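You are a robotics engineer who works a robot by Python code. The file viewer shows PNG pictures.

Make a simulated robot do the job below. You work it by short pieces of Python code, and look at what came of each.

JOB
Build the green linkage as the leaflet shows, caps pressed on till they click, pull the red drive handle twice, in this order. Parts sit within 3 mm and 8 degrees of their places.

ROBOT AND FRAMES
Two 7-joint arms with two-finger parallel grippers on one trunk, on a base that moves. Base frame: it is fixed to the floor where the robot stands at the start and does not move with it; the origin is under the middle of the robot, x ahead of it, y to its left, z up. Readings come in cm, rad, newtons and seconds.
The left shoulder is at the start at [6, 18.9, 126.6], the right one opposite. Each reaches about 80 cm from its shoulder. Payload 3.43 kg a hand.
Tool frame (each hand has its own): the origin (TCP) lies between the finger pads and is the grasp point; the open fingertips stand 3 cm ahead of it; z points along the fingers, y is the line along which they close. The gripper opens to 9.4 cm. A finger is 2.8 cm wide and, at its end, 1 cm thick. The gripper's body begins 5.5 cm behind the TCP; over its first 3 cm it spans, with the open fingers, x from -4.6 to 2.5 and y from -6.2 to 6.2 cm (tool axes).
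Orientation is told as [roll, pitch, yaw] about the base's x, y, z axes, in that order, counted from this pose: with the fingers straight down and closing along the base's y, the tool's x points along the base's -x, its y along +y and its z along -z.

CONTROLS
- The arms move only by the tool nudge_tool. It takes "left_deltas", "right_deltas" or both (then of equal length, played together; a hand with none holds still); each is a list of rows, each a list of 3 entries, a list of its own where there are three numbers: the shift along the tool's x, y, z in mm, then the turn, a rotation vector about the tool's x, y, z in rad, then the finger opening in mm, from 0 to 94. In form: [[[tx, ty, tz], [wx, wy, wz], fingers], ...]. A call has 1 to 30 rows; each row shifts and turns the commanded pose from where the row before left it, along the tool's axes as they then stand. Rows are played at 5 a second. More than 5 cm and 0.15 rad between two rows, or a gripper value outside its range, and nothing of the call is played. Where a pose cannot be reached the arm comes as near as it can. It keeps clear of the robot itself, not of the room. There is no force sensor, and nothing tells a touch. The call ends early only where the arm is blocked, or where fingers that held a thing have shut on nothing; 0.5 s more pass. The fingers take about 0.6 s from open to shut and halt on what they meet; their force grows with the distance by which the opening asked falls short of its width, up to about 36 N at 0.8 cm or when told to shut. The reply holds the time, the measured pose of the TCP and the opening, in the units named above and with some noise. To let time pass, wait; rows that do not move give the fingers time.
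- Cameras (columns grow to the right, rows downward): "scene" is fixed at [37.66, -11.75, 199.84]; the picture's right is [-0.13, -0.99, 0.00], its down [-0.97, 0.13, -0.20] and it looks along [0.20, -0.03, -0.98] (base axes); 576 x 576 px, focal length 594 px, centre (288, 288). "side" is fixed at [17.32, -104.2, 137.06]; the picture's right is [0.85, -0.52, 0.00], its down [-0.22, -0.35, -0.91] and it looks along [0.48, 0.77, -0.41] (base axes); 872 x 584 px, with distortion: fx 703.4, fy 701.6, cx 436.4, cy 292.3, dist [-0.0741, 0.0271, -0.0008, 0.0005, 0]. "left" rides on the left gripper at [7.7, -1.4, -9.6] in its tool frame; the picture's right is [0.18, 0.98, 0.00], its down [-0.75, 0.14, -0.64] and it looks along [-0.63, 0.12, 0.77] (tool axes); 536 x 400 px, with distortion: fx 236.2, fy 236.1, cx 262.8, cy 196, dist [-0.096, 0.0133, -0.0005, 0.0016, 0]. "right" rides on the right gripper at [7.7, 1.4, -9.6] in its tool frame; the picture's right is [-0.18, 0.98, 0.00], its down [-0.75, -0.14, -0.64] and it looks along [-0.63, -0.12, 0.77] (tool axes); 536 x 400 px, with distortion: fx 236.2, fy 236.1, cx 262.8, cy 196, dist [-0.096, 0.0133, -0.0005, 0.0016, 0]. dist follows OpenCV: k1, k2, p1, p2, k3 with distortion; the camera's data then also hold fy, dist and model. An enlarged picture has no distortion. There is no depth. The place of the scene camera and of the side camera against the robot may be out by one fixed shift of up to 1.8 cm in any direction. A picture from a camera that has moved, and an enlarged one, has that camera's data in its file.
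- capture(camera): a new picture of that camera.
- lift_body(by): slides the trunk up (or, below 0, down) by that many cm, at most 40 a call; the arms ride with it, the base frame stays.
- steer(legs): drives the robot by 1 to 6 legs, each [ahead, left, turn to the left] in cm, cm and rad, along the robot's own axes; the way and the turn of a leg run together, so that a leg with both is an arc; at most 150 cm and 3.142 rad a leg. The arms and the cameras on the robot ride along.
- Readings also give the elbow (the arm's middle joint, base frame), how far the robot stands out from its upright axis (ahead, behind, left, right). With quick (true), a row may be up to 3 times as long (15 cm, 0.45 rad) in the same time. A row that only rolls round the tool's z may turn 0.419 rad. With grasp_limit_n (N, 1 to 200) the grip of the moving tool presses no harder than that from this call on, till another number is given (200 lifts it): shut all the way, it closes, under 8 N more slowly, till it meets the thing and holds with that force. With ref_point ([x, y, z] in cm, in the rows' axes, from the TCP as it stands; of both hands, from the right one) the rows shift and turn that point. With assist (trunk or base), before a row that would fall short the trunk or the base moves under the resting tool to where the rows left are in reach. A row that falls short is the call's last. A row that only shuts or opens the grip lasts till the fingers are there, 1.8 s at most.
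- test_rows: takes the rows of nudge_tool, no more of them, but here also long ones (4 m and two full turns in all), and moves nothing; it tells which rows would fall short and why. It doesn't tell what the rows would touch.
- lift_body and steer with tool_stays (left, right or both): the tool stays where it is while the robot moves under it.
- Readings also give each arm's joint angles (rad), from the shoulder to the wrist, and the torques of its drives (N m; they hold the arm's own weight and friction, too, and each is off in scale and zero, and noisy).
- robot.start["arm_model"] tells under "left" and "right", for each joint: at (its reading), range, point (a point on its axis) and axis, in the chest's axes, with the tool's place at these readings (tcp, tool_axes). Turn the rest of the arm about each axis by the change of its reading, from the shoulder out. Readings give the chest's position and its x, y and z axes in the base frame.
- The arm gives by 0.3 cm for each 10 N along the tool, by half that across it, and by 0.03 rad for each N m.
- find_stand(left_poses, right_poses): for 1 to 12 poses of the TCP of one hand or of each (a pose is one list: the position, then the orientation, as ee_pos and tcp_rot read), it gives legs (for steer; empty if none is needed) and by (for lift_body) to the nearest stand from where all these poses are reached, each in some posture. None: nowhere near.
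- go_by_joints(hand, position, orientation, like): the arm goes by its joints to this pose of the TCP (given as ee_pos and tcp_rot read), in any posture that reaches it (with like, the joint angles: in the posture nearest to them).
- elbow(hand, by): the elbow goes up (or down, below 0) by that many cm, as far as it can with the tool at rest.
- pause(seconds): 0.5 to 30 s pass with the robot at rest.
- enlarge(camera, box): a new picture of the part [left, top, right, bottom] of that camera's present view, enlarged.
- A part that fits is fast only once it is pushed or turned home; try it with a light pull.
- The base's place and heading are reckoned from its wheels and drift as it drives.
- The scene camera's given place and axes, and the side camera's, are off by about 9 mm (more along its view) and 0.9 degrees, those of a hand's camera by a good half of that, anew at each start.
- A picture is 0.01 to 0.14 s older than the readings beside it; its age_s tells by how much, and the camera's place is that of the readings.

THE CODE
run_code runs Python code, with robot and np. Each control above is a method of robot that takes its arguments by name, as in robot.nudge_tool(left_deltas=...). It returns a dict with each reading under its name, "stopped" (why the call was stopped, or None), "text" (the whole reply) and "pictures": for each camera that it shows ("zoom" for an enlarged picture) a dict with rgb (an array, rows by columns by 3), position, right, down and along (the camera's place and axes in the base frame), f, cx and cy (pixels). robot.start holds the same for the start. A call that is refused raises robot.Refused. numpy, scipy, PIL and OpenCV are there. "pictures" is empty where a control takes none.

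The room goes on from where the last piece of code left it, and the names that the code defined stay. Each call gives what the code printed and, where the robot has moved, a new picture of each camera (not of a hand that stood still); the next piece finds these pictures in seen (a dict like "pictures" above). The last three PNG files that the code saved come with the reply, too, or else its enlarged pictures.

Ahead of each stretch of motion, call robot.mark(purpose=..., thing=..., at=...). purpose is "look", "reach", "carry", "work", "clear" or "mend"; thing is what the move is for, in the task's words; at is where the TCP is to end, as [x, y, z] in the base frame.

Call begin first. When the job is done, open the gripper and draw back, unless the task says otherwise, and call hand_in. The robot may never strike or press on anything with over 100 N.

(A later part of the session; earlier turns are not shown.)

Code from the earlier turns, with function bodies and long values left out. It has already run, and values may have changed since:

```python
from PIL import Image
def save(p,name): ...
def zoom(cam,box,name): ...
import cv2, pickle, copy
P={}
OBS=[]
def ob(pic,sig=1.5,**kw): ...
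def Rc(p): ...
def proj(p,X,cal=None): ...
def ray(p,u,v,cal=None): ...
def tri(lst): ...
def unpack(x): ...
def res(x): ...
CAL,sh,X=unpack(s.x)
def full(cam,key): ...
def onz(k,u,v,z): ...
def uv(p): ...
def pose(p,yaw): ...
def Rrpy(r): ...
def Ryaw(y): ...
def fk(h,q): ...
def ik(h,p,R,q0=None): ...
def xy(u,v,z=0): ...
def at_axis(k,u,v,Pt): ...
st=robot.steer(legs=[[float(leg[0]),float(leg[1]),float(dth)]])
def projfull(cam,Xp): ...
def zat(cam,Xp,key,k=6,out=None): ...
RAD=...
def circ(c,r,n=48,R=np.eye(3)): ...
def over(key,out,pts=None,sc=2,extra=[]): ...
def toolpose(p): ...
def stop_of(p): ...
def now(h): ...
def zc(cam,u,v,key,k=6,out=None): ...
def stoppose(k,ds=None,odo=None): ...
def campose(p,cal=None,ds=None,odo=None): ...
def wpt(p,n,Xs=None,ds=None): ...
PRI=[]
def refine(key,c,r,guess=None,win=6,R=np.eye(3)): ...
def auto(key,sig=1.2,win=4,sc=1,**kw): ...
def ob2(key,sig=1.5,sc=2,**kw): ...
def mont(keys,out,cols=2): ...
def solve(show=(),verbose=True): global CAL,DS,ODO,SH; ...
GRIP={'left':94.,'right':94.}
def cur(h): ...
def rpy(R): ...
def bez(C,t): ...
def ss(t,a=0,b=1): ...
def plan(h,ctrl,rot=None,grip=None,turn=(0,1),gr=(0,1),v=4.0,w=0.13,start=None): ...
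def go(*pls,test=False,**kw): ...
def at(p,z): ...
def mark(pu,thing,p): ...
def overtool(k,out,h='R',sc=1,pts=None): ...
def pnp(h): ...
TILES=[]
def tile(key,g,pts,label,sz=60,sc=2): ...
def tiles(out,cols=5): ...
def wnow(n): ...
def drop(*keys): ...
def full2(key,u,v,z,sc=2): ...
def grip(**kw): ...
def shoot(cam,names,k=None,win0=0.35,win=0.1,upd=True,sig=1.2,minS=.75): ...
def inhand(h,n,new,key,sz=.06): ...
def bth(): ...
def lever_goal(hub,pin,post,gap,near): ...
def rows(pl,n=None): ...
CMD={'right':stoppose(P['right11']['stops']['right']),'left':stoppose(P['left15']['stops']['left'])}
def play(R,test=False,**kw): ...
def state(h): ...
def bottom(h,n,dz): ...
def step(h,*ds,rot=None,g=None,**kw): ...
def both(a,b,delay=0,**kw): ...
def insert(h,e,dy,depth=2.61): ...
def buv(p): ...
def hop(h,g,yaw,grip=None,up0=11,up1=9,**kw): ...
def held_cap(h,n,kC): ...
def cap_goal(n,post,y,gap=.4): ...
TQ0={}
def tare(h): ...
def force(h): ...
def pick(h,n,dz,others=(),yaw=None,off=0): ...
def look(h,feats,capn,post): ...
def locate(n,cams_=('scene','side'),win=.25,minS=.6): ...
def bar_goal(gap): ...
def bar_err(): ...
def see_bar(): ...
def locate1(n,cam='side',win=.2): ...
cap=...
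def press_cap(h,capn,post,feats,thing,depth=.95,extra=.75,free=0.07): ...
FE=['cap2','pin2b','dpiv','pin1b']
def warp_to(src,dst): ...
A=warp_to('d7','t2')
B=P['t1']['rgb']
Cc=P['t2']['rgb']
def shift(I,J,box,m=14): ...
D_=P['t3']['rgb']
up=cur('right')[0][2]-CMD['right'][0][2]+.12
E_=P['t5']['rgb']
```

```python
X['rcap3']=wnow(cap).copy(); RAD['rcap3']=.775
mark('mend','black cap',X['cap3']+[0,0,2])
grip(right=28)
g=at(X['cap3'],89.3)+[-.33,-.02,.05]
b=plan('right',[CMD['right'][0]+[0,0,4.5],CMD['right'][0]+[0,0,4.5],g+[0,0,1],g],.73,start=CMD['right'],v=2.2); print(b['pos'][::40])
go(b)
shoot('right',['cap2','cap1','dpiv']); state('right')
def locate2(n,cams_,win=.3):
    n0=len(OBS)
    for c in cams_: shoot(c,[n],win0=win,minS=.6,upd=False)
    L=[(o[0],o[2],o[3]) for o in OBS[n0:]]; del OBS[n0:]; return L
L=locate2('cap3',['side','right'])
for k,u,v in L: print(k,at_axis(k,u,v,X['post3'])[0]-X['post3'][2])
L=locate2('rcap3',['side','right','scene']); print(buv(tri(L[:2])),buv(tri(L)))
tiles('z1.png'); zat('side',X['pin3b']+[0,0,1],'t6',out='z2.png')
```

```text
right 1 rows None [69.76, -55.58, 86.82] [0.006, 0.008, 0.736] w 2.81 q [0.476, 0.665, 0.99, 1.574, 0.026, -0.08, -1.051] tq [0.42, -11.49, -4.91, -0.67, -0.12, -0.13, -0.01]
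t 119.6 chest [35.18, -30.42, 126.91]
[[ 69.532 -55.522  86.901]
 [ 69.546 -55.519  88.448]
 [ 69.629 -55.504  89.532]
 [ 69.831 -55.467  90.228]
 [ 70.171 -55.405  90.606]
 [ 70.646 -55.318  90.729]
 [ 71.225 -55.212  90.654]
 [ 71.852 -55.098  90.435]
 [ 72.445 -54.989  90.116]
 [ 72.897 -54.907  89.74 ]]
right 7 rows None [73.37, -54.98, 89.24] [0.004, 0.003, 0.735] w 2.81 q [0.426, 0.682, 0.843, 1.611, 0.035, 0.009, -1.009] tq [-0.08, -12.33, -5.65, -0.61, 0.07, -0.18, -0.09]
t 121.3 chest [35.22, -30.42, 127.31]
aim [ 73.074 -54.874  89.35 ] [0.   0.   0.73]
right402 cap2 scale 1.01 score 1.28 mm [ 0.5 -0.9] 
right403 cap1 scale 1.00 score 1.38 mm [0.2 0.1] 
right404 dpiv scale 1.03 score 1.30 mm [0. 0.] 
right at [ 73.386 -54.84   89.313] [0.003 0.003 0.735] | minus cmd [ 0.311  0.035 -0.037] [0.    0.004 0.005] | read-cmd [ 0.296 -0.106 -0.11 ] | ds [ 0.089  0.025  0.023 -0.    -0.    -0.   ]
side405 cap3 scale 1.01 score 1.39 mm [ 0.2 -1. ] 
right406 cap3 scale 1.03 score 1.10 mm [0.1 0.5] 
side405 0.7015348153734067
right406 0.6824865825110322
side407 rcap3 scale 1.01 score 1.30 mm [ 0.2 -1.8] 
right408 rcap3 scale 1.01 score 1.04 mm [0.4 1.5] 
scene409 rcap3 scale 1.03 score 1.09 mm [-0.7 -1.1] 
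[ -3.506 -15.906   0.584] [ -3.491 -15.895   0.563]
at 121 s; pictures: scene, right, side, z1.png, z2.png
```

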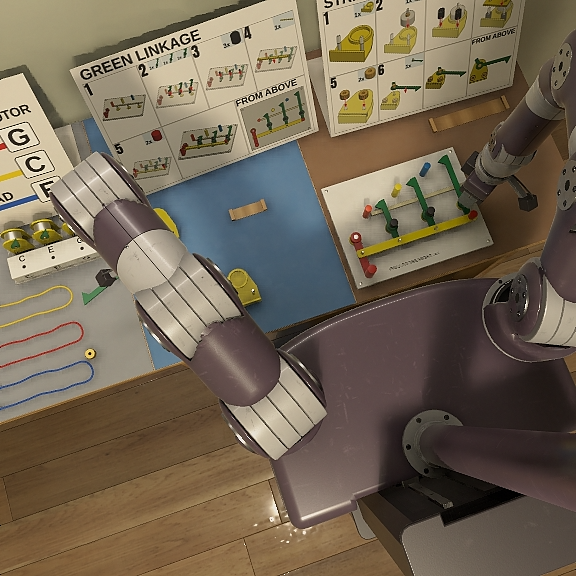

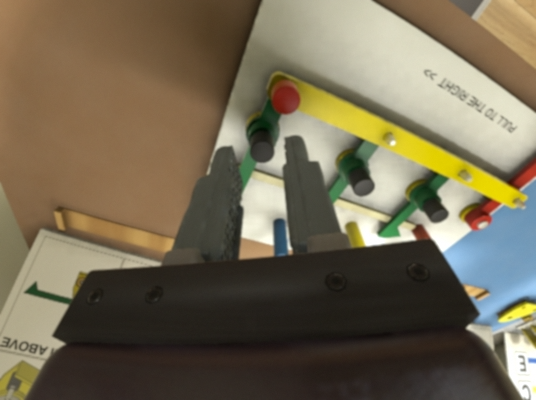

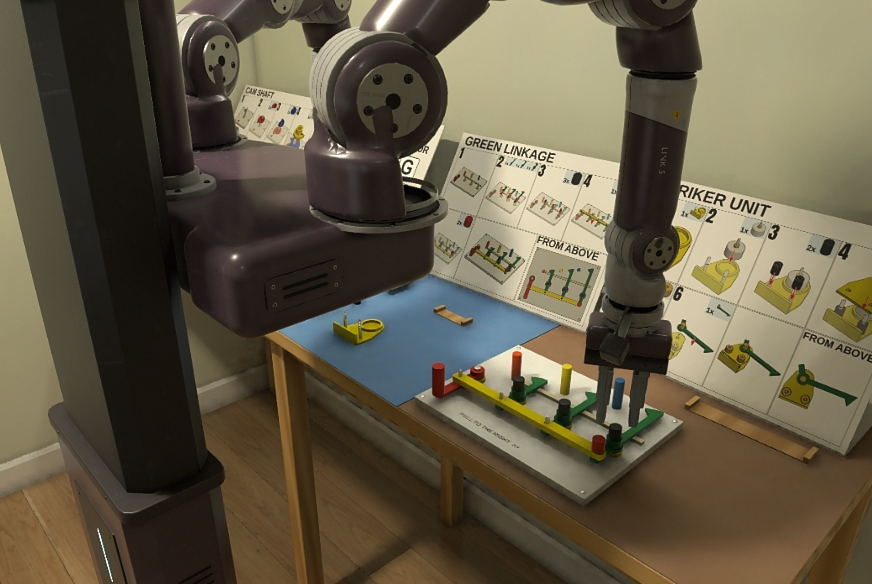

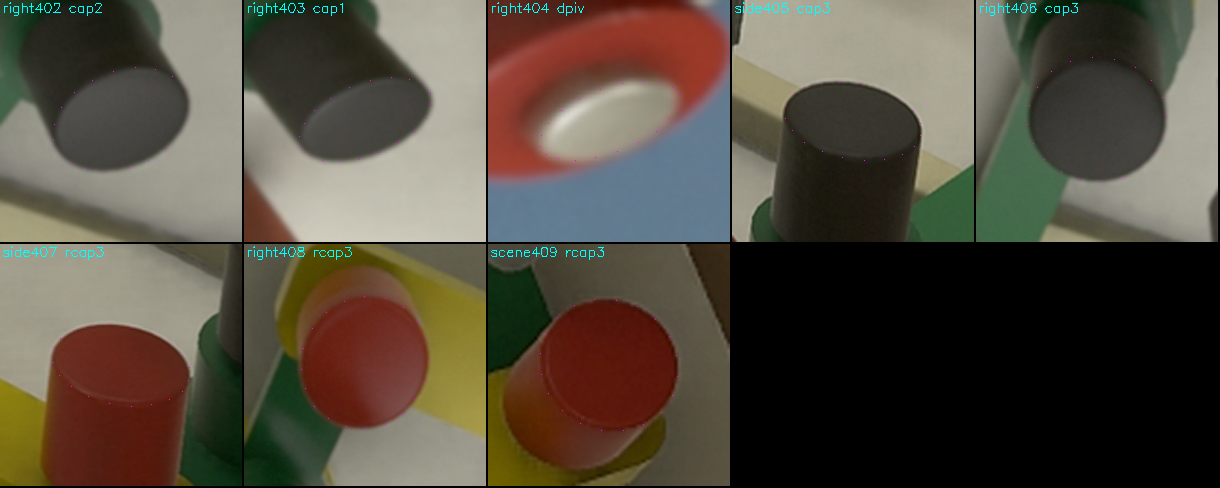

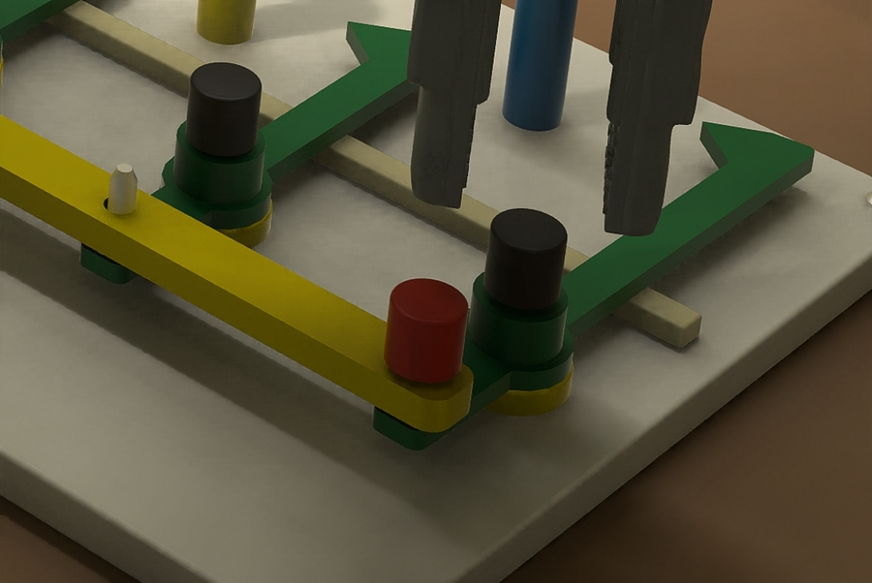

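```python
X['blk4']=X['post3']+[0,0,.70]; RAD['blk4']=.785
PRI.append((['blk4','post3'],lambda a,b:(a-b-[0,0,.70])/.015))
FE=['cap2','cap1','dpiv']
kC=pick('right','blk4',1.87,FE)
if GRIP['right']==0 and 1.3<st['right_gripper_width']<1.7:
    cap=held_cap('right','blk4',kC)
    step('right',[0,0,.3],[0,0,.55],[0,0,.4])
    shoot('right',FE+[cap],minS=.6); shoot('side',[cap],win0=.15); pnp('right'); state('right'); print(bottom('right',cap,1.52)-X['post3'])
    locate2('rcap3',['side'])
tiles('z1.png')
```

```text
right 5 rows None [73.23, -55.05, 86.87] [-0.002, -0.001, 0.726] w 2.81 q [0.426, 0.719, 0.911, 1.513, 0.04, -0.005, -1.005] tq [0.08, -12.31, -6.04, -0.83, -0.05, -0.21, -0.06]
t 122.6 chest [35.17, -30.41, 126.9]
aim [ 73.402 -54.844  87.   ] [0.   0.   0.73]
right410 blk4 scale 1.00 score 1.08 mm [-0.5  1.2] 
right411 cap2 scale 1.00 score 1.29 mm [0.1 0. ] 
right412 cap1 scale 1.00 score 1.41 mm [0. 0.] 
right413 dpiv scale 1.03 score 1.22 mm [0. 0.] 
right at [ 73.429 -54.835  86.925] [-0.003 -0.001  0.726] | minus cmd [ 0.328  0.045 -0.112] [-0.002  0.002  0.   ] | read-cmd [ 0.129 -0.171 -0.167] | ds [-0.096 -0.001 -0.077  0.     0.    -0.   ]
in tool [0.028 0.016 1.794]
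right 1 rows None [73.21, -55.1, 86.91] [-0.002, 0.001, 0.726] w 1.51 q [0.428, 0.719, 0.908, 1.517, 0.04, -0.005, -1.007] tq [0.27, -11.78, -6.27, -0.8, -0.04, -0.24, -0.05]
t 123.2 chest [35.18, -30.41, 126.9]
right414 R_blk4 scale 0.96 score 0.60 mm [-0.2  0.3] 
chi2 162.1 dof 781 it 1
last stops [('right', array([-0.095, -0.003, -0.073, -0.   ,  0.   , -0.   ])), ('right', array([-0., -0., -0.,  0.,  0.,  0.]))]
R_blk4 [ 0.002 -0.007  1.79 ] [0.053 0.02  0.058]
right 3 rows None [73.34, -55.07, 88.04] [-0.001, 0.001, 0.726] w 1.51 q [0.428, 0.689, 0.881, 1.566, 0.038, 0.002, -1.004] tq [-0.49, -12.2, -5.87, -0.49, -0.12, -0.18, 0.02]
t 124.3 chest [35.19, -30.42, 126.9]
right415 cap2 scale 1.01 score 1.29 mm [ 0.6 -0.1] 
right416 cap1 scale 1.00 score 1.40 mm [ 0.2 -0.1] 
right417 dpiv scale 1.03 score 1.29 mm [ 0.2 -0.2] 
right418 R_blk4 scale 0.95 score 0.73 mm [-0.2  0.1] 
side419 R_blk4 scale 0.95 score 1.22 mm [-0.1  0.2] 
right at [ 73.447 -54.914  88.191] [-0.002  0.     0.726] | minus cmd [ 0.346 -0.035 -0.097] [-0.001  0.003  0.   ] | read-cmd [ 0.239 -0.191 -0.247] | ds [ 0.043 -0.005 -0.048  0.001 -0.    -0.001]
[ 0.05  -0.082  0.449]
side420 rcap3 scale 1.01 score 1.32 mm [ 0.2 -1.8]
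at 124 s; pictures: scene, right, side, z1.png
```

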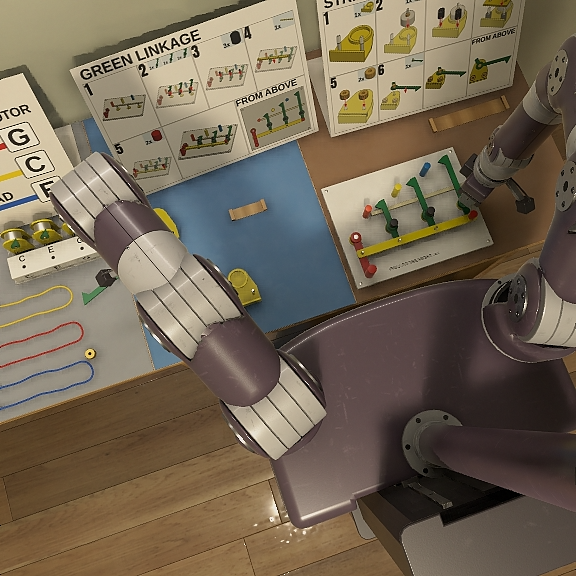

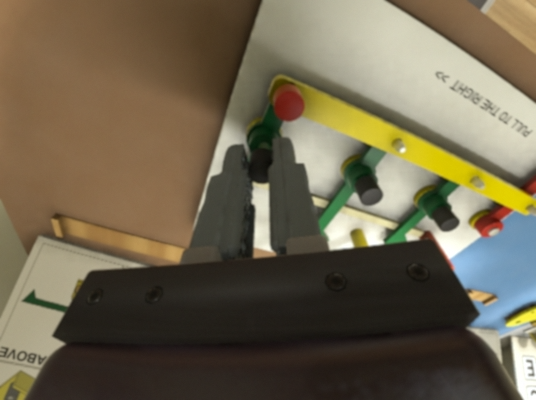

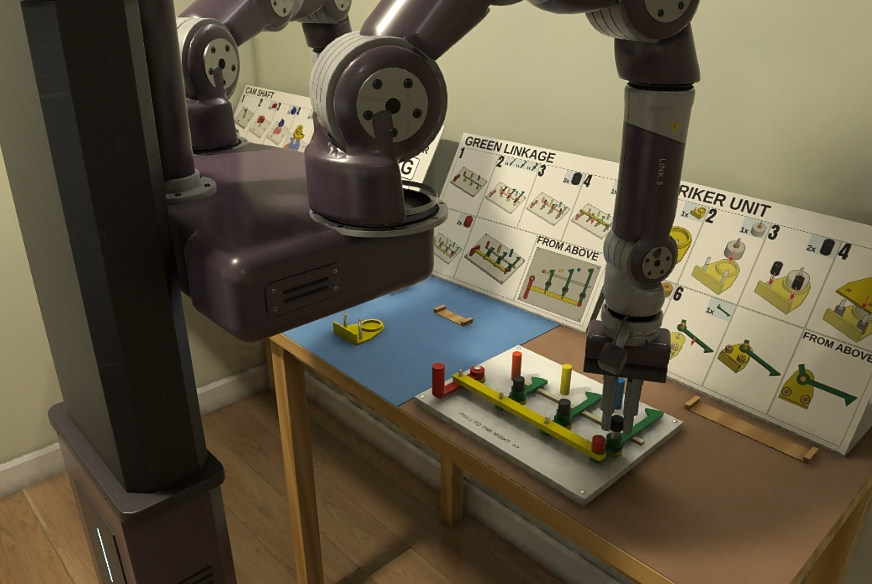

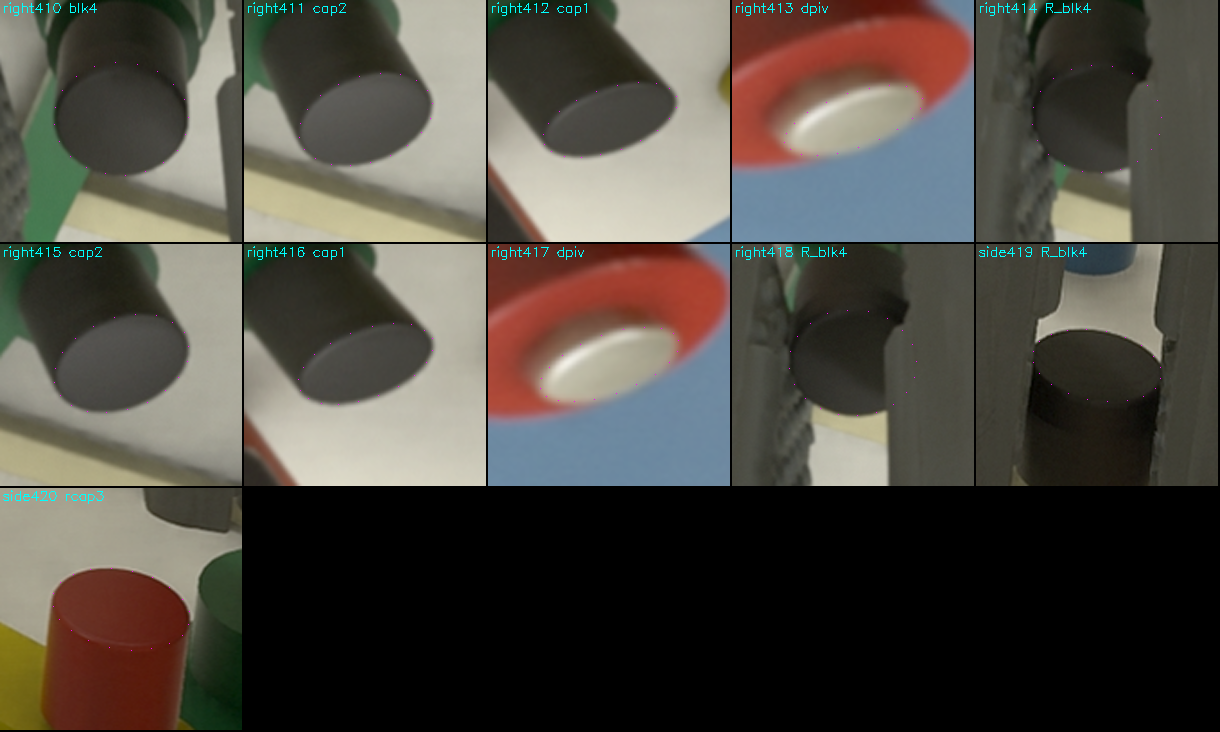

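```python
print(press_cap('right',cap,'post3',FE,'black cap',depth=.93,extra=.75,free=-.02))
TILES.clear(); zat('side',X['pin3b']+[0,0,1],'t6',out='z2.png')
```

```text
right 6 rows None [73.26, -54.89, 86.88] [-0.004, -0.001, 0.726] w 1.51 q [0.424, 0.744, 0.864, 1.553, 0.047, -0.024, -1.011] tq [0.04, -10.83, -4.39, 0.35, -0.16, 0.19, 0.01]
t 125.7 chest [35.19, -30.43, 126.9]
  feats ['cap2', 'cap1', 'dpiv'] deflection [-0.026  0.019  0.157] rpy [-0.005 -0.001  0.725] cap bottom - pin top [-0.018  0.013 -0.773]
right424 R_blk4 scale 0.94 score 0.63 mm [-0.2  0.2] 
force on hand (chest axes) N [2.2 0.9 2.5]
right 4 rows None [73.3, -54.87, 86.68] [-0.009, -0.004, 0.724] w 1.51 q [0.422, 0.757, 0.852, 1.555, 0.075, -0.031, -1.035] tq [-1.75, -4.77, -1.44, 0.98, -0.09, 0.15, -0.1]
t 126.7 chest [35.02, -30.48, 127.0]
  feats ['cap2', 'cap1', 'dpiv'] deflection [-0.032 -0.008  0.783] rpy [-0.009 -0.002  0.723] cap bottom - pin top [-0.011 -0.02  -0.897]
right428 R_blk4 scale 0.94 score 0.65 mm [-0.2  0.2] 
force on hand (chest axes) N [-0.7 -4.1 22.5]
right 3 rows None [73.31, -54.88, 86.68] [-0.007, -0.002, 0.726] w 1.51 q [0.424, 0.747, 0.859, 1.559, 0.058, -0.031, -1.019] tq [-1.25, -12.23, -4.69, 0.36, -0.13, 0.58, -0.03]
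t 127.5 chest [35.16, -30.58, 126.74]
  feats ['cap2', 'cap1', 'dpiv'] deflection [-0.019 -0.006 -0.181] rpy [-0.006 -0.001  0.725] cap bottom - pin top [-0.008 -0.013 -0.905]
right432 R_blk4 scale 0.94 score 0.64 mm [-0.2  0.2] 
force on hand (chest axes) N [ 1.3 -3.7 -3.4]
True
at 128 s; pictures: scene, right, side, z2.png
```

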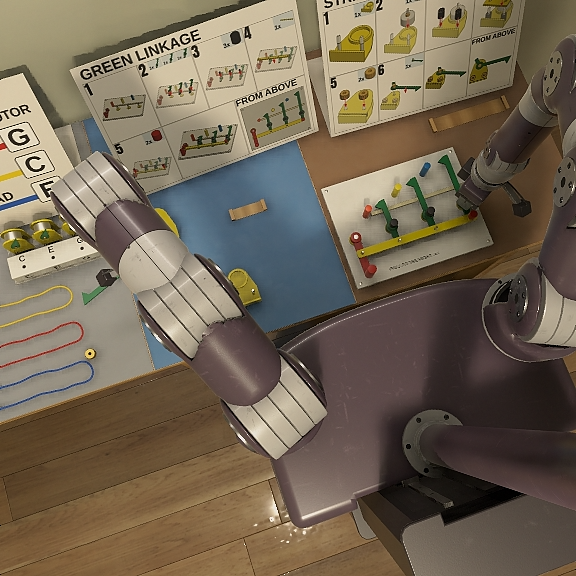

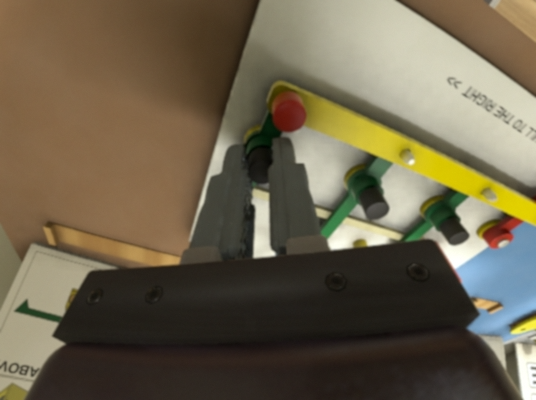

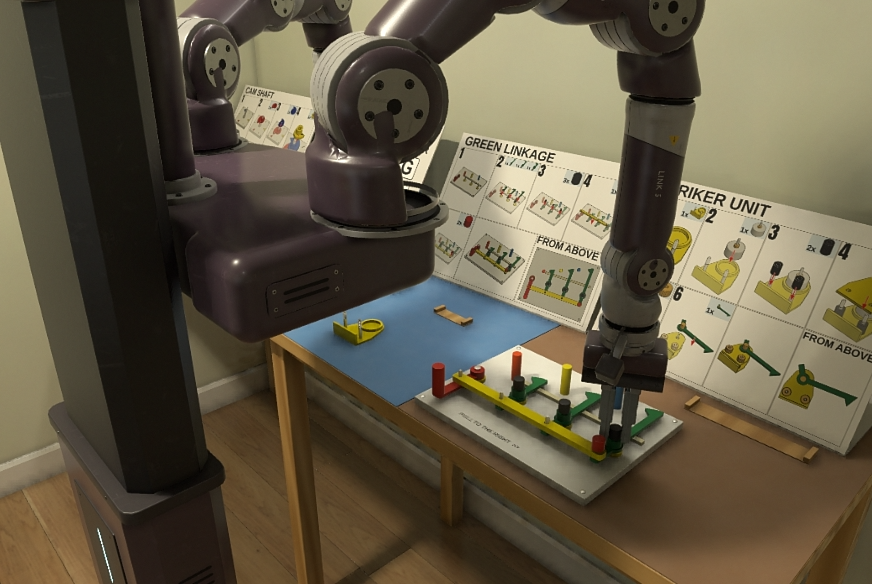

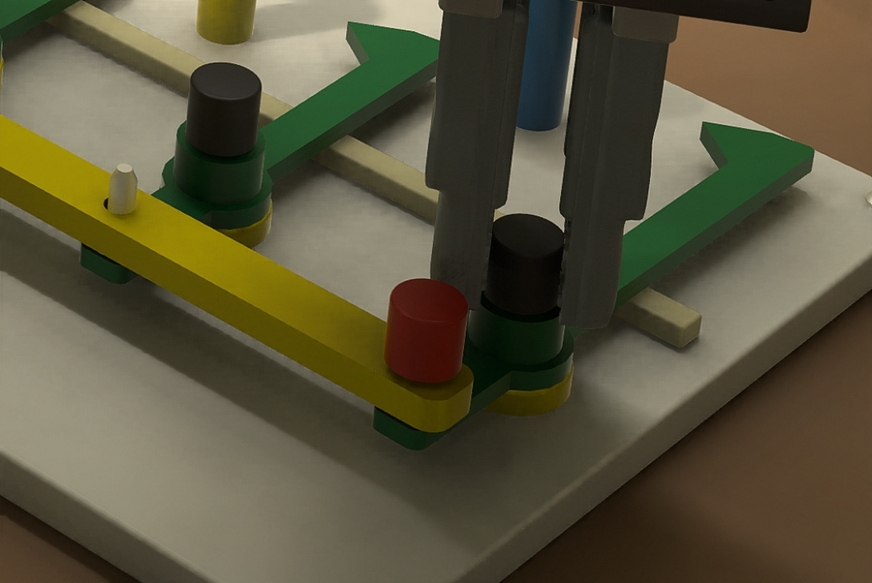

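```python
park=xy(63,-82,99)
mark('clear','black cap',park)
grip(right=30)
go(plan('right',[CMD['right'][0]+[0,0,9],CMD['right'][0]+[0,0,11],park],start=CMD['right']))
for n in ('cap1','cap2','cap3'): locate(n)
X['rcap3']=locate('rcap3',win=.3)
X['dpinb']=locate('dpinb',win=.12); X['handleb']=locate('handleb',win=.25)
for n in ('pin1b','pin2b'): locate(n,win=.12)
TILES.clear()
print('chest edge',uv(onz('s_full',400,293,116.5)),uv(onz('s_full',350,309,116.5)))
mark('reach','red cap',X['red2']+[0,0,1.85])
got=shoot('left',['red2','sp1','sp2','mot']); state('left'); TILES.clear()
if 'red2' in got:
    kC=pick('left','red2',1.85,['sp1','sp2','mot'])
    if GRIP['left']==0 and 1.3<st['left_gripper_width']<1.7: cap=held_cap('left','red2',kC)
tiles('z1.png')
```

```text
right 1 rows None [73.31, -54.87, 86.95] [0.001, 0.004, 0.727] w 3.02 q [0.422, 0.75, 0.85, 1.56, 0.054, -0.016, -1.014] tq [0.09, -12.97, -5.81, -0.98, -0.16, -0.08, -0.02]
t 128.4 chest [35.26, -30.34, 126.94]
right 9 rows None [77.69, -68.7, 98.92] [0.003, 0.004, 0.727] w 3.02 q [0.745, 0.525, 0.728, 1.433, -0.003, 0.457, -1.279] tq [0.09, -13.09, -7.88, -2.86, -0.13, -0.25, -0.02]
t 130.5 chest [35.24, -30.38, 126.95]
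aim [ 77.368 -68.609  99.   ] [-0.003 -0.003  0.725]
cap1 board coords [-0.006 -0.012  0.588] px err 0.1
cap2 board coords [ 0.004 -7.99   0.586] px err 0.1
cap3 board coords [ -0.004 -15.98    0.508] px err 0.2
rcap3 board coords [ -3.488 -15.904   0.586] px err 0.2
dpinb board coords [-3.593  7.99  -0.072] px err 0.0
handleb board coords [-8.     7.967  2.42 ] px err 0.3
pin1b board coords [-3.604 -0.008 -0.068] px err 0.2
pin2b board coords [-3.583 -8.014 -0.075] px err 0.2
chest edge [ 43.899 -39.681 116.5  ] [ 44.044 -32.137 116.5  ]
left449 red2 scale 0.98 score 1.16 mm [-0.8 -0.8] 
left450 sp1 scale 0.98 score 1.40 mm [-0.1  0.2] 
left451 sp2 scale 0.98 score 1.40 mm [ 0.  -0.4] 
left452 mot scale 0.93 score 1.16 mm [0.3 0. ] 
left at [65.682  7.325 86.791] [-0.004 -0.002 -1.503] | minus cmd [-0.04  -0.153  0.091] [-0.002  0.004 -0.003] | read-cmd [-0.052 -0.098  0.03 ] | ds [ 0.075  0.018  0.156 -0.    -0.    -0.   ]
left 5 rows None [65.72, 7.46, 83.3] [0.004, 0.003, -1.501] w 2.77 q [0.389, 1.07, 0.515, 1.552, -0.728, 0.0, -1.349] tq [-0.17, -10.37, -5.35, -1.13, 0.01, 0.02, -0.02]
t 131.8 chest [35.24, -30.37, 126.95]
aim [65.727  7.483 83.349] [ 0.   0.  -1.5]
left453 red2 scale 0.97 score 1.07 mm [-0.5 -0.4] 
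left454 sp1 scale 1.01 score 1.18 mm [-0.  -0.1] 
left455 sp2 scale 0.98 score 1.45 mm [ 0.1 -0.3] 
left456 mot scale 0.93 score 0.84 mm [0. 0.] 
left at [65.658  7.378 83.335] [ 0.005  0.005 -1.503] | minus cmd [-0.121 -0.265  0.076] [ 0.004 -0.001 -0.006] | read-cmd [-0.059 -0.183  0.041] | ds [ 0.057 -0.012  0.06  -0.    -0.    -0.   ]
in tool [0.091 0.068 1.836]
left 1 rows None [65.77, 7.51, 83.24] [0.004, 0.003, -1.501] w 1.48 q [0.391, 1.084, 0.49, 1.562, -0.73, 0.0, -1.351] tq [0.07, -10.31, -5.16, -1.09, 0.0, 0.04, -0.02]
t 133.0 chest [35.22, -30.39, 126.95]
left457 L_red2 scale 0.96 score 0.73 mm [-0.5  0.4] 
chi2 165.7 dof 810 it 1
last stops [('left', array([ 0.049, -0.017,  0.045, -0.   , -0.   , -0.   ])), ('left', array([ 0., -0.,  0., -0., -0.,  0.]))]
L_red2 [0.042 0.013 1.828] [0.054 0.02  0.058]
at 133 s; pictures: scene, right, left, side, z1.png
```

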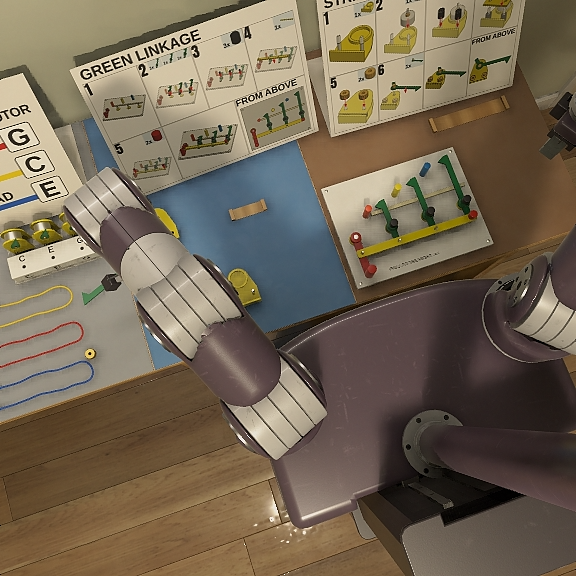

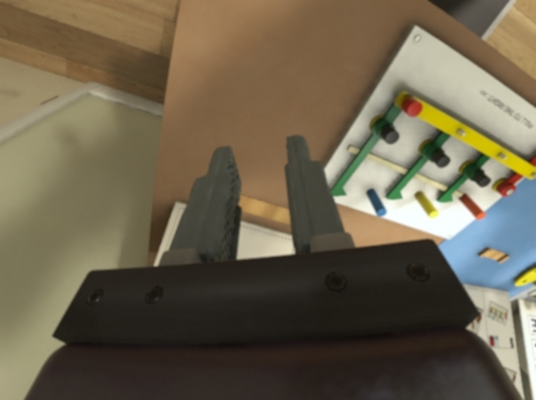

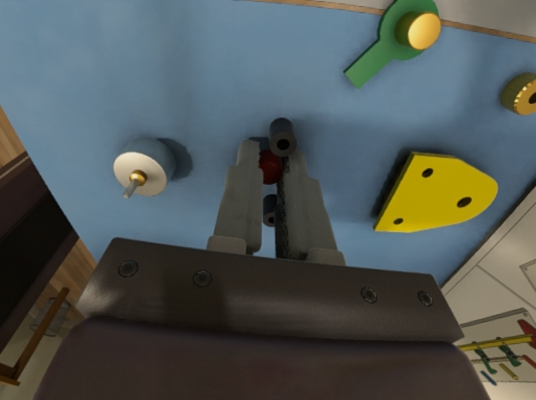

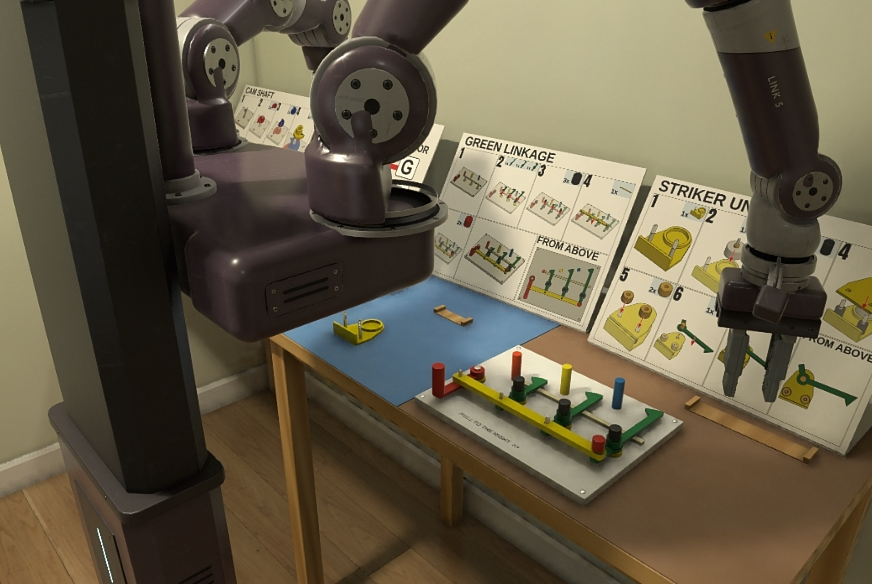

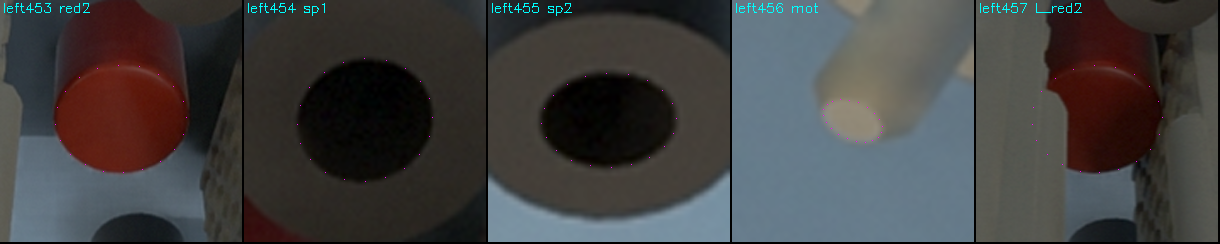

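```python
zat('side',X['pin3b']+[0,0,1],'t7'); G_=P['t7']['rgb']; F_=P['t6']['rgb']; H_=warp_to('side285','t7')
print('held->now',shift(F_,G_,(505,205,550,265)),'first seat->now',shift(H_,G_,(485,205,570,265)))
Image.fromarray((255*(cv2.resize(np.hstack([I[190:420,450:600] for I in (H_,F_,G_)]),None,fx=3,fy=3,interpolation=cv2.INTER_CUBIC)/255.)**.6).astype(np.uint8)).save('z2.png')
for n in ('cap1','cap2','cap3'): locate(n)
tiles('z1.png',6)
```

```text
held->now (array([-0.5,  3. ]), 0.98) first seat->now (array([-0.25,  3.25]), 0.99)
cap1 board coords [-0.006 -0.012  0.587] px err 0.1
cap2 board coords [ 0.004 -7.99   0.586] px err 0.1
cap3 board coords [ -0.004 -15.98    0.509] px err 0.2
at 133 s; pictures: z2.png, z1.png
```

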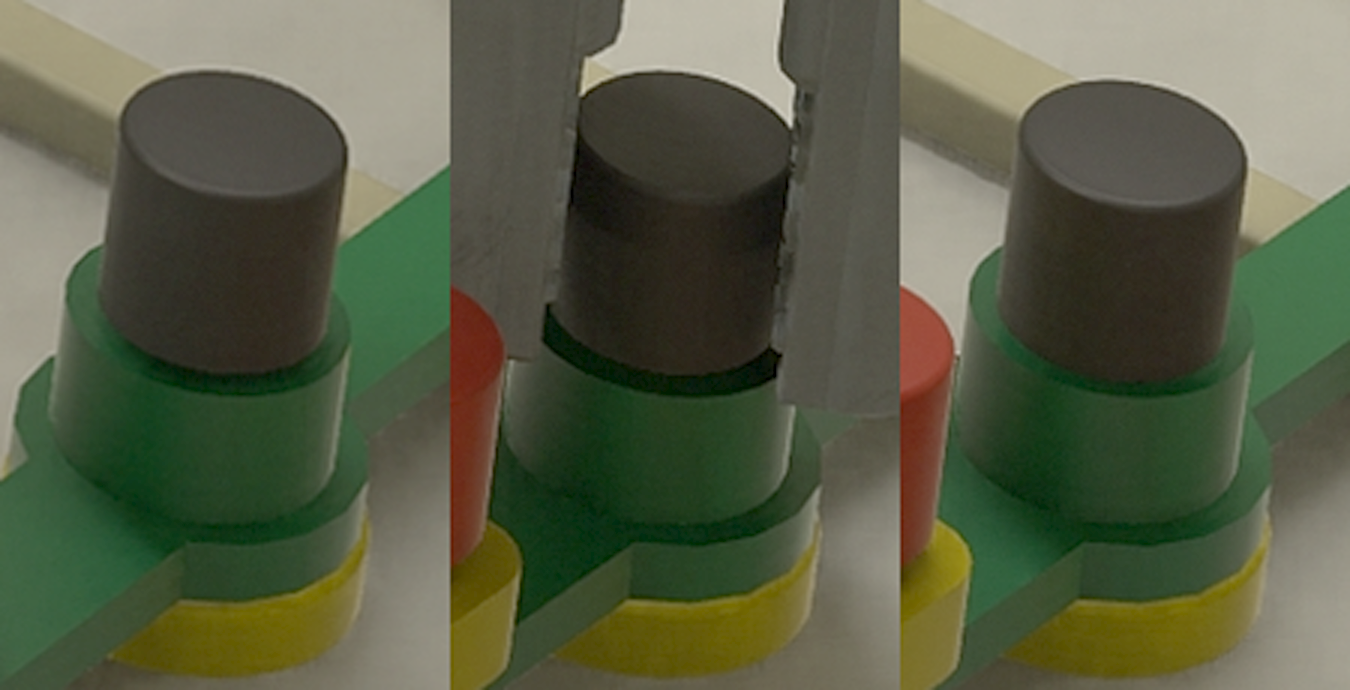

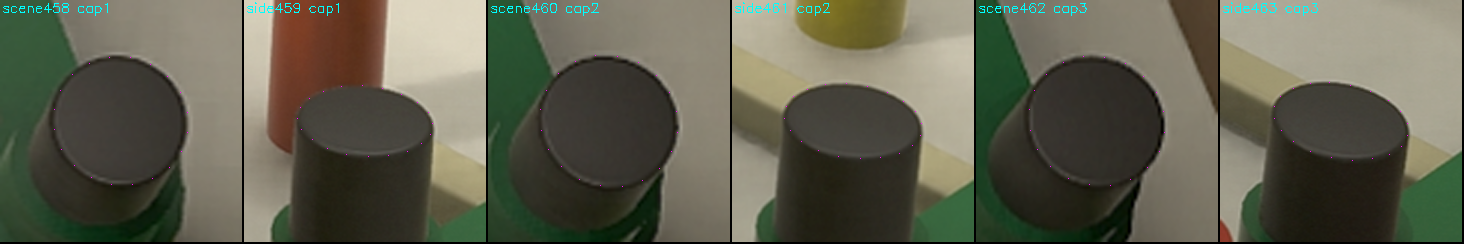

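```python
X['blk5']=X['post3']+[0,0,.508]; RAD['blk5']=.785
PRI.append((['blk5','post3'],lambda a,b:(a-b-[0,0,.508])/.015))
mark('mend','black cap',X['blk5']+[0,0,1.9])
g=at(X['blk5'],89.3)+[-.32,-.03,.05]
b=plan('right',[g+[0,0,8],g],.73,28,start=CMD['right']); go(b)
FE=['cap2','cap1','dpiv']
shoot('right',FE+['blk5']); state('right'); TILES.clear()
kC=pick('right','blk5',1.95,FE)
if GRIP['right']==0 and 1.3<st['right_gripper_width']<1.7:
    capB=held_cap('right','blk5',kC)
    TQ0['right']=np.array(st['right_joint torques']); TQ0['righto']=stoppose(P[kC]['stops']['right'])[0]-CMD['right'][0]
    step('right',[0,0,.15])
    r=look('right',FE,capB,'post3')
tiles('z1.png')
```

```text
right 8 rows None [73.2, -54.88, 89.06] [0.001, 0.006, 0.725] w 3.02 q [0.424, 0.599, 0.97, 1.524, -0.047, 0.052, -0.915] tq [-0.15, -12.1, -5.85, -0.68, 0.01, -0.22, -0.06]
t 135.0 chest [35.22, -30.34, 126.95]
aim [ 73.082 -54.876  89.35 ] [0.   0.   0.73]
right464 cap2 scale 1.00 score 1.29 mm [-0.7  1.4] 
right465 cap1 scale 1.00 score 1.37 mm [0.2 0.2] 
right466 dpiv scale 1.03 score 1.27 mm [0.1 0.2] 
right467 blk5 scale 1.00 score 1.10 mm [-0.1 -0.3] 
right at [ 73.347 -54.81   89.245] [0.003 0.006 0.725] | minus cmd [ 0.265  0.066 -0.105] [-0.002  0.006 -0.005] | read-cmd [ 0.118 -0.004 -0.29 ] | ds [-0.1    0.03  -0.09  -0.001 -0.     0.002]
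right 5 rows None [73.27, -54.82, 86.87] [0.002, 0.005, 0.733] w 3.02 q [0.422, 0.658, 0.997, 1.452, -0.065, 0.04, -0.906] tq [0.08, -12.01, -5.72, -0.88, -0.13, -0.21, 0.0]
t 136.3 chest [35.24, -30.53, 126.51]
aim [ 73.402 -54.846  86.888] [0.   0.   0.73]
right468 blk5 scale 1.01 score 1.16 mm [-0.1  1. ] 
right469 cap2 scale 1.01 score 1.33 mm [0.5 0.5] 
right470 cap1 scale 1.00 score 1.45 mm [0.1 0.1] 
right471 dpiv scale 1.03 score 1.23 mm [-0.2 -0.1] 
right at [ 73.405 -54.794  86.956] [0.002 0.007 0.734] | minus cmd [ 0.253  0.113 -0.037] [-0.005  0.013 -0.001] | read-cmd [ 0.117  0.087 -0.123] | ds [-0.035 -0.012 -0.147 -0.001 -0.     0.001]
in tool [ 0.022 -0.041  2.018]
right 1 rows None [73.3, -54.83, 86.92] [-0.005, 0.001, 0.733] w 1.52 q [0.424, 0.665, 0.976, 1.475, -0.014, 0.021, -0.956] tq [-0.1, -10.52, -5.58, -0.29, 0.0, 0.16, -0.12]
t 136.9 chest [35.25, -30.55, 126.51]
right472 R_blk5 scale 0.95 score 0.70 mm [ 0.3 -0.1] 
chi2 168.8 dof 829 it 1
last stops [('right', array([-0.036, -0.018, -0.138, -0.001, -0.   ,  0.001])), ('right', array([ 0.,  0.,  0., -0., -0., -0.]))]
R_blk5 [ 0.035 -0.003  2.017] [0.053 0.02  0.058]
right 1 rows None [73.35, -54.9, 87.0] [0.001, 0.0, 0.734] w 1.51 q [0.424, 0.663, 0.974, 1.478, 0.014, 0.024, -0.984] tq [-0.03, -11.91, -6.0, -0.39, -0.09, -0.05, -0.03]
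t 137.6 chest [35.24, -30.53, 126.51]
  feats ['cap2', 'cap1', 'dpiv'] deflection [-0.014  0.008 -0.027] rpy [-0.    -0.001  0.733] cap bottom - pin top [-0.035  0.033 -0.883]
right476 R_blk5 scale 0.95 score 0.70 mm [ 0. -0.] 
force on hand (chest axes) N [-0.2  0.5 -2.7]
at 138 s; pictures: scene, right, side, z1.png
```

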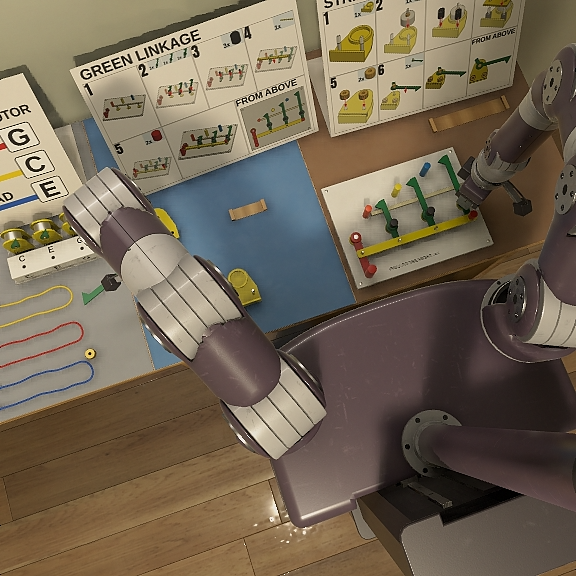

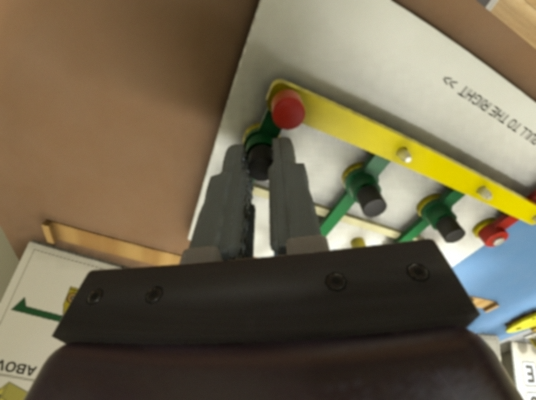

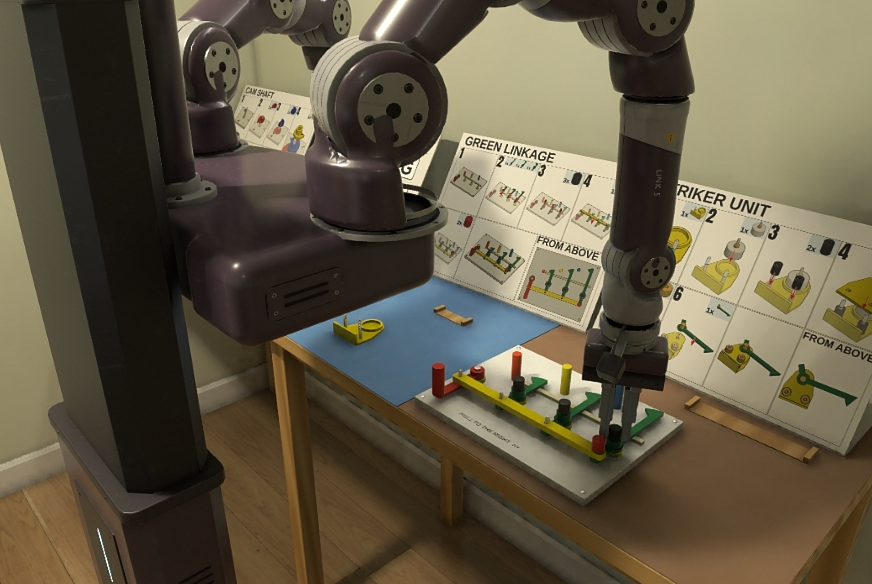

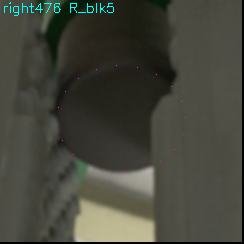

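```python
step('right',[0,0,.35],[0,0,.55],[0,0,.4])
shoot('right',FE+[capB],minS=.6); shoot('side',[capB],win0=.15); pnp('right'); state('right'); print(bottom('right',capB,1.52)-X['post3'])
fr=cur('right')[0][2]-CMD['right'][0][2]
print(press_cap('right',capB,'post3',FE,'black cap',depth=.93,extra=.7,free=fr+.11))
TILES.clear(); zat('side',X['pin3b']+[0,0,1],'t6',out='z2.png'); print('first seat->now',shift(H_,P['t6']['rgb'],(505,205,550,265)))
```

```text
right 3 rows None [73.47, -54.89, 88.31] [0.001, 0.0, 0.734] w 1.51 q [0.424, 0.618, 0.967, 1.513, 0.002, 0.042, -0.97] tq [0.23, -11.14, -6.09, -1.17, 0.01, -0.08, -0.09]
t 138.4 chest [35.22, -30.52, 126.51]
right477 cap2 scale 1.00 score 1.30 mm [ 0.4 -0.8] 
right478 cap1 scale 1.00 score 1.40 mm [-0.2 -0.1] 
right479 dpiv scale 1.03 score 1.27 mm [-0.2  0. ] 
right480 R_blk5 scale 0.94 score 0.75 mm [-0.  0.] 
side481 R_blk5 scale 0.95 score 1.18 mm [-0.3  0.7] 
right at [ 73.509 -54.812  88.403] [0.001 0.001 0.732] | minus cmd [ 0.357  0.095 -0.04 ] [-0.001  0.008 -0.004] | read-cmd [ 0.317  0.017 -0.133] | ds [ 0.064  0.008 -0.011  0.003  0.    -0.   ]
[0.076 0.013 0.431]
right 6 rows None [73.23, -54.92, 87.09] [-0.001, 0.0, 0.734] w 1.51 q [0.424, 0.663, 0.972, 1.48, -0.003, 0.023, -0.967] tq [-0.22, -9.29, -4.47, -0.76, -0.06, -0.18, -0.07]
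t 139.8 chest [35.2, -30.51, 126.53]
  feats ['cap2', 'cap1', 'dpiv'] deflection [-0.036  0.018  0.118] rpy [-0.002 -0.001  0.733] cap bottom - pin top [-0.025  0.014 -0.812]
right485 R_blk5 scale 0.95 score 0.69 mm [ 0. -0.] 
force on hand (chest axes) N [-0.7 -1.3  7.3]
right 4 rows None [73.41, -54.77, 86.98] [-0.006, -0.001, 0.733] w 1.51 q [0.426, 0.672, 0.97, 1.471, -0.005, 0.023, -0.967] tq [0.36, -5.48, -1.37, -0.03, -0.09, -0.17, -0.08]
t 140.7 chest [35.02, -30.31, 126.57]
  feats ['cap2', 'cap1', 'dpiv'] deflection [-0.     0.043  0.708] rpy [-0.004  0.     0.732] cap bottom - pin top [ 0.012  0.032 -0.922]
right489 R_blk5 scale 0.95 score 0.69 mm [-0. -0.] 
force on hand (chest axes) N [ 0.2  0.5 20.8]
right 3 rows None [73.41, -54.78, 86.99] [-0.004, -0.001, 0.733] w 1.51 q [0.424, 0.663, 0.974, 1.482, -0.007, 0.017, -0.963] tq [-0.14, -11.28, -4.72, 0.54, 0.0, 0.39, -0.07]
t 141.5 chest [35.21, -30.54, 126.48]
  feats ['cap2', 'cap1', 'dpiv'] deflection [ 0.002  0.039 -0.138] rpy [-0.002  0.     0.732] cap bottom - pin top [ 0.012  0.031 -0.921]
right493 R_blk5 scale 0.94 score 0.69 mm [-0.1  0. ] 
force on hand (chest axes) N [ 2.  -2.3 -2.8]
True
first seat->now (array([0.25, 0.25]), 0.99)
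at 142 s; pictures: scene, side, z2.png
```

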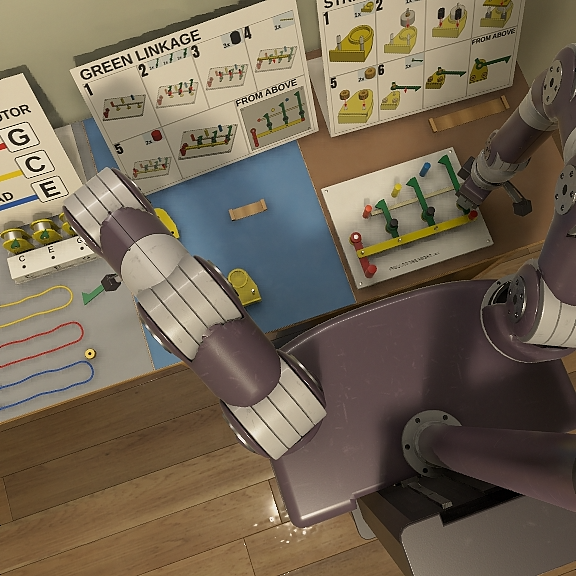

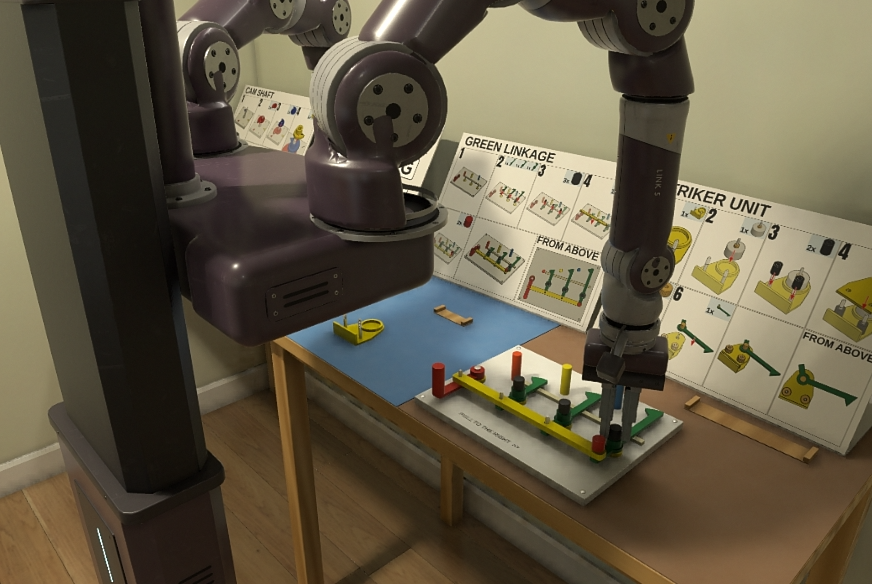

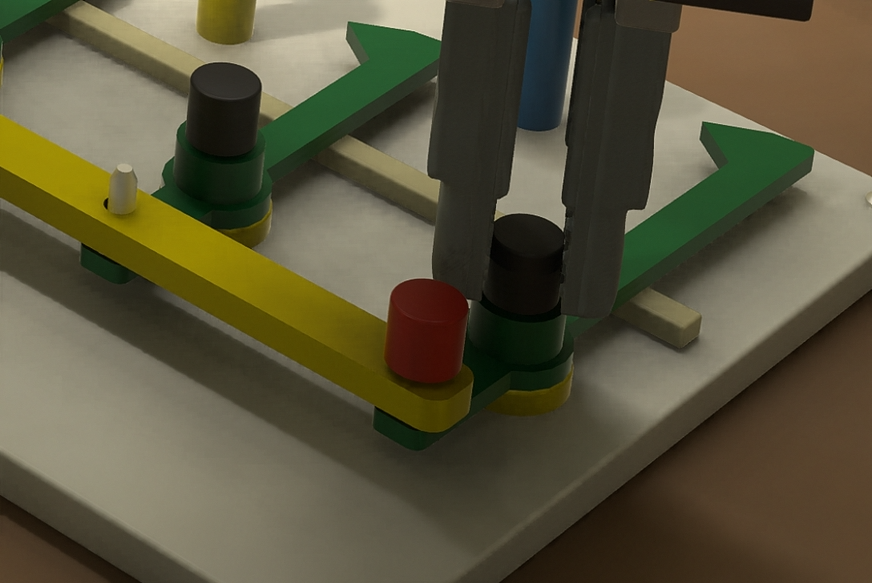

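```python
mark('clear','black cap',park)
step('right',[0,0,-.2])
grip(right=30)
zat('side',X['pin3b']+[0,0,1],'t6',out='z2.png'); sft=shift(H_,P['t6']['rgb'],(505,205,550,265)); print('first seat->now',sft)
if abs(sft[0][1])<1:
    a=plan('right',[CMD['right'][0]+[0,0,9],CMD['right'][0]+[0,0,11],park],start=CMD['right'])
    g=cap_goal(cap,'dpinb',-.1,.5)+[.12,.15,-.08]
    c0=CMD['left'][0]
    b=plan('left',[c0+[0,0,9],c0+[0,-1,12],g+[2,0,8],g],-.1,turn=(.25,.92),start=CMD['left'],v=4.5,w=.14); b['hold']=1; print(b['pos'][::40])
    mark('carry','red cap',g)
    both(a,b)
    FE=['cap1','cap2','pegR','pegY','pin1b']
    shoot('left',FE+['handleb',cap],minS=.7); state('left')
    print(bottom('left',cap,1.52)-X['dpinb'])
    zat('side',X['dpinb']+[0,0,4.5],'d8',k=5)
    over('d8','z2.png',[],sc=1,extra=[(n,wnow(n),RAD.get(n,.04)) for n in (cap,'L_som','L_sim','L_sip','L_sop')])
    tiles('z1.png')
```

```text
right 1 rows None [73.41, -54.78, 86.99] [-0.006, -0.001, 0.733] w 1.51 q [0.426, 0.663, 0.974, 1.482, 0.003, 0.016, -0.976] tq [1.23, -9.5, -3.97, 0.53, -0.25, 0.39, 0.05]
t 141.9 chest [35.24, -30.5, 126.51]
right 1 rows None [73.22, -55.05, 86.81] [0.002, 0.002, 0.734] w 2.98 q [0.428, 0.667, 0.972, 1.477, -0.016, 0.026, -0.958] tq [0.02, -11.63, -5.98, -0.99, -0.13, -0.06, 0.04]
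t 142.5 chest [35.18, -30.52, 126.51]
first seat->now (array([0.25, 0.25]), 0.99)
[[ 65.779   7.643  83.259]
 [ 65.785   7.447  86.521]
 [ 65.826   6.407  89.138]
 [ 65.917   4.051  91.164]
 [ 66.058   0.178  92.63 ]
 [ 66.23   -5.142  93.539]
 [ 66.394 -11.562  93.868]
 [ 66.496 -18.466  93.57 ]
 [ 66.461 -24.965  92.571]
 [ 66.198 -29.897  90.772]]
right 17 rows None [77.37, -68.61, 98.98] [0.003, -0.002, 0.735] w 2.98 q [0.744, 0.469, 0.803, 1.396, 0.005, 0.475, -1.295] tq [0.3, -12.64, -8.46, -3.16, -0.02, -0.05, -0.01]
left 17 rows None [65.66, -31.93, 88.02] [0.002, -0.001, -0.105] w 1.48 q [-0.829, 1.084, 0.169, 1.841, -0.026, 0.047, 0.562] tq [-0.01, -10.72, -5.81, -1.23, -0.04, 0.14, 0.01]
t 146.9 chest [35.16, -30.71, 126.43]
left494 cap1 scale 1.01 score 1.29 mm [-0.7 -2.5] 
left495 cap2 scale 1.01 score 1.27 mm [-0.4 -0.1] 
left496 pegR scale 0.90 score 0.41 mm [ 0.1 -1.2] REJECTED
left497 pegY scale 0.90 score 0.17 mm [0.9 0. ] REJECTED
left498 pin1b scale 1.03 score 0.95 mm [-0.3  0.1] 
left499 handleb scale 1.00 score 1.05 mm [-0.1 -0.1] 
left500 L_red2 scale 0.98 score 0.76 mm [0. 0.] 
left at [ 65.646 -31.888  88.149] [ 0.002  0.001 -0.106] | minus cmd [ 0.031 -0.058  0.02 ] [ 0.002  0.001 -0.006] | read-cmd [ 0.045 -0.101 -0.108] | ds [ 0.205  0.094  0.119 -0.    -0.001  0.   ]
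[0.148 0.1   0.441]
at 147 s; pictures: scene, right, left, side, z2.png, z1.png
```

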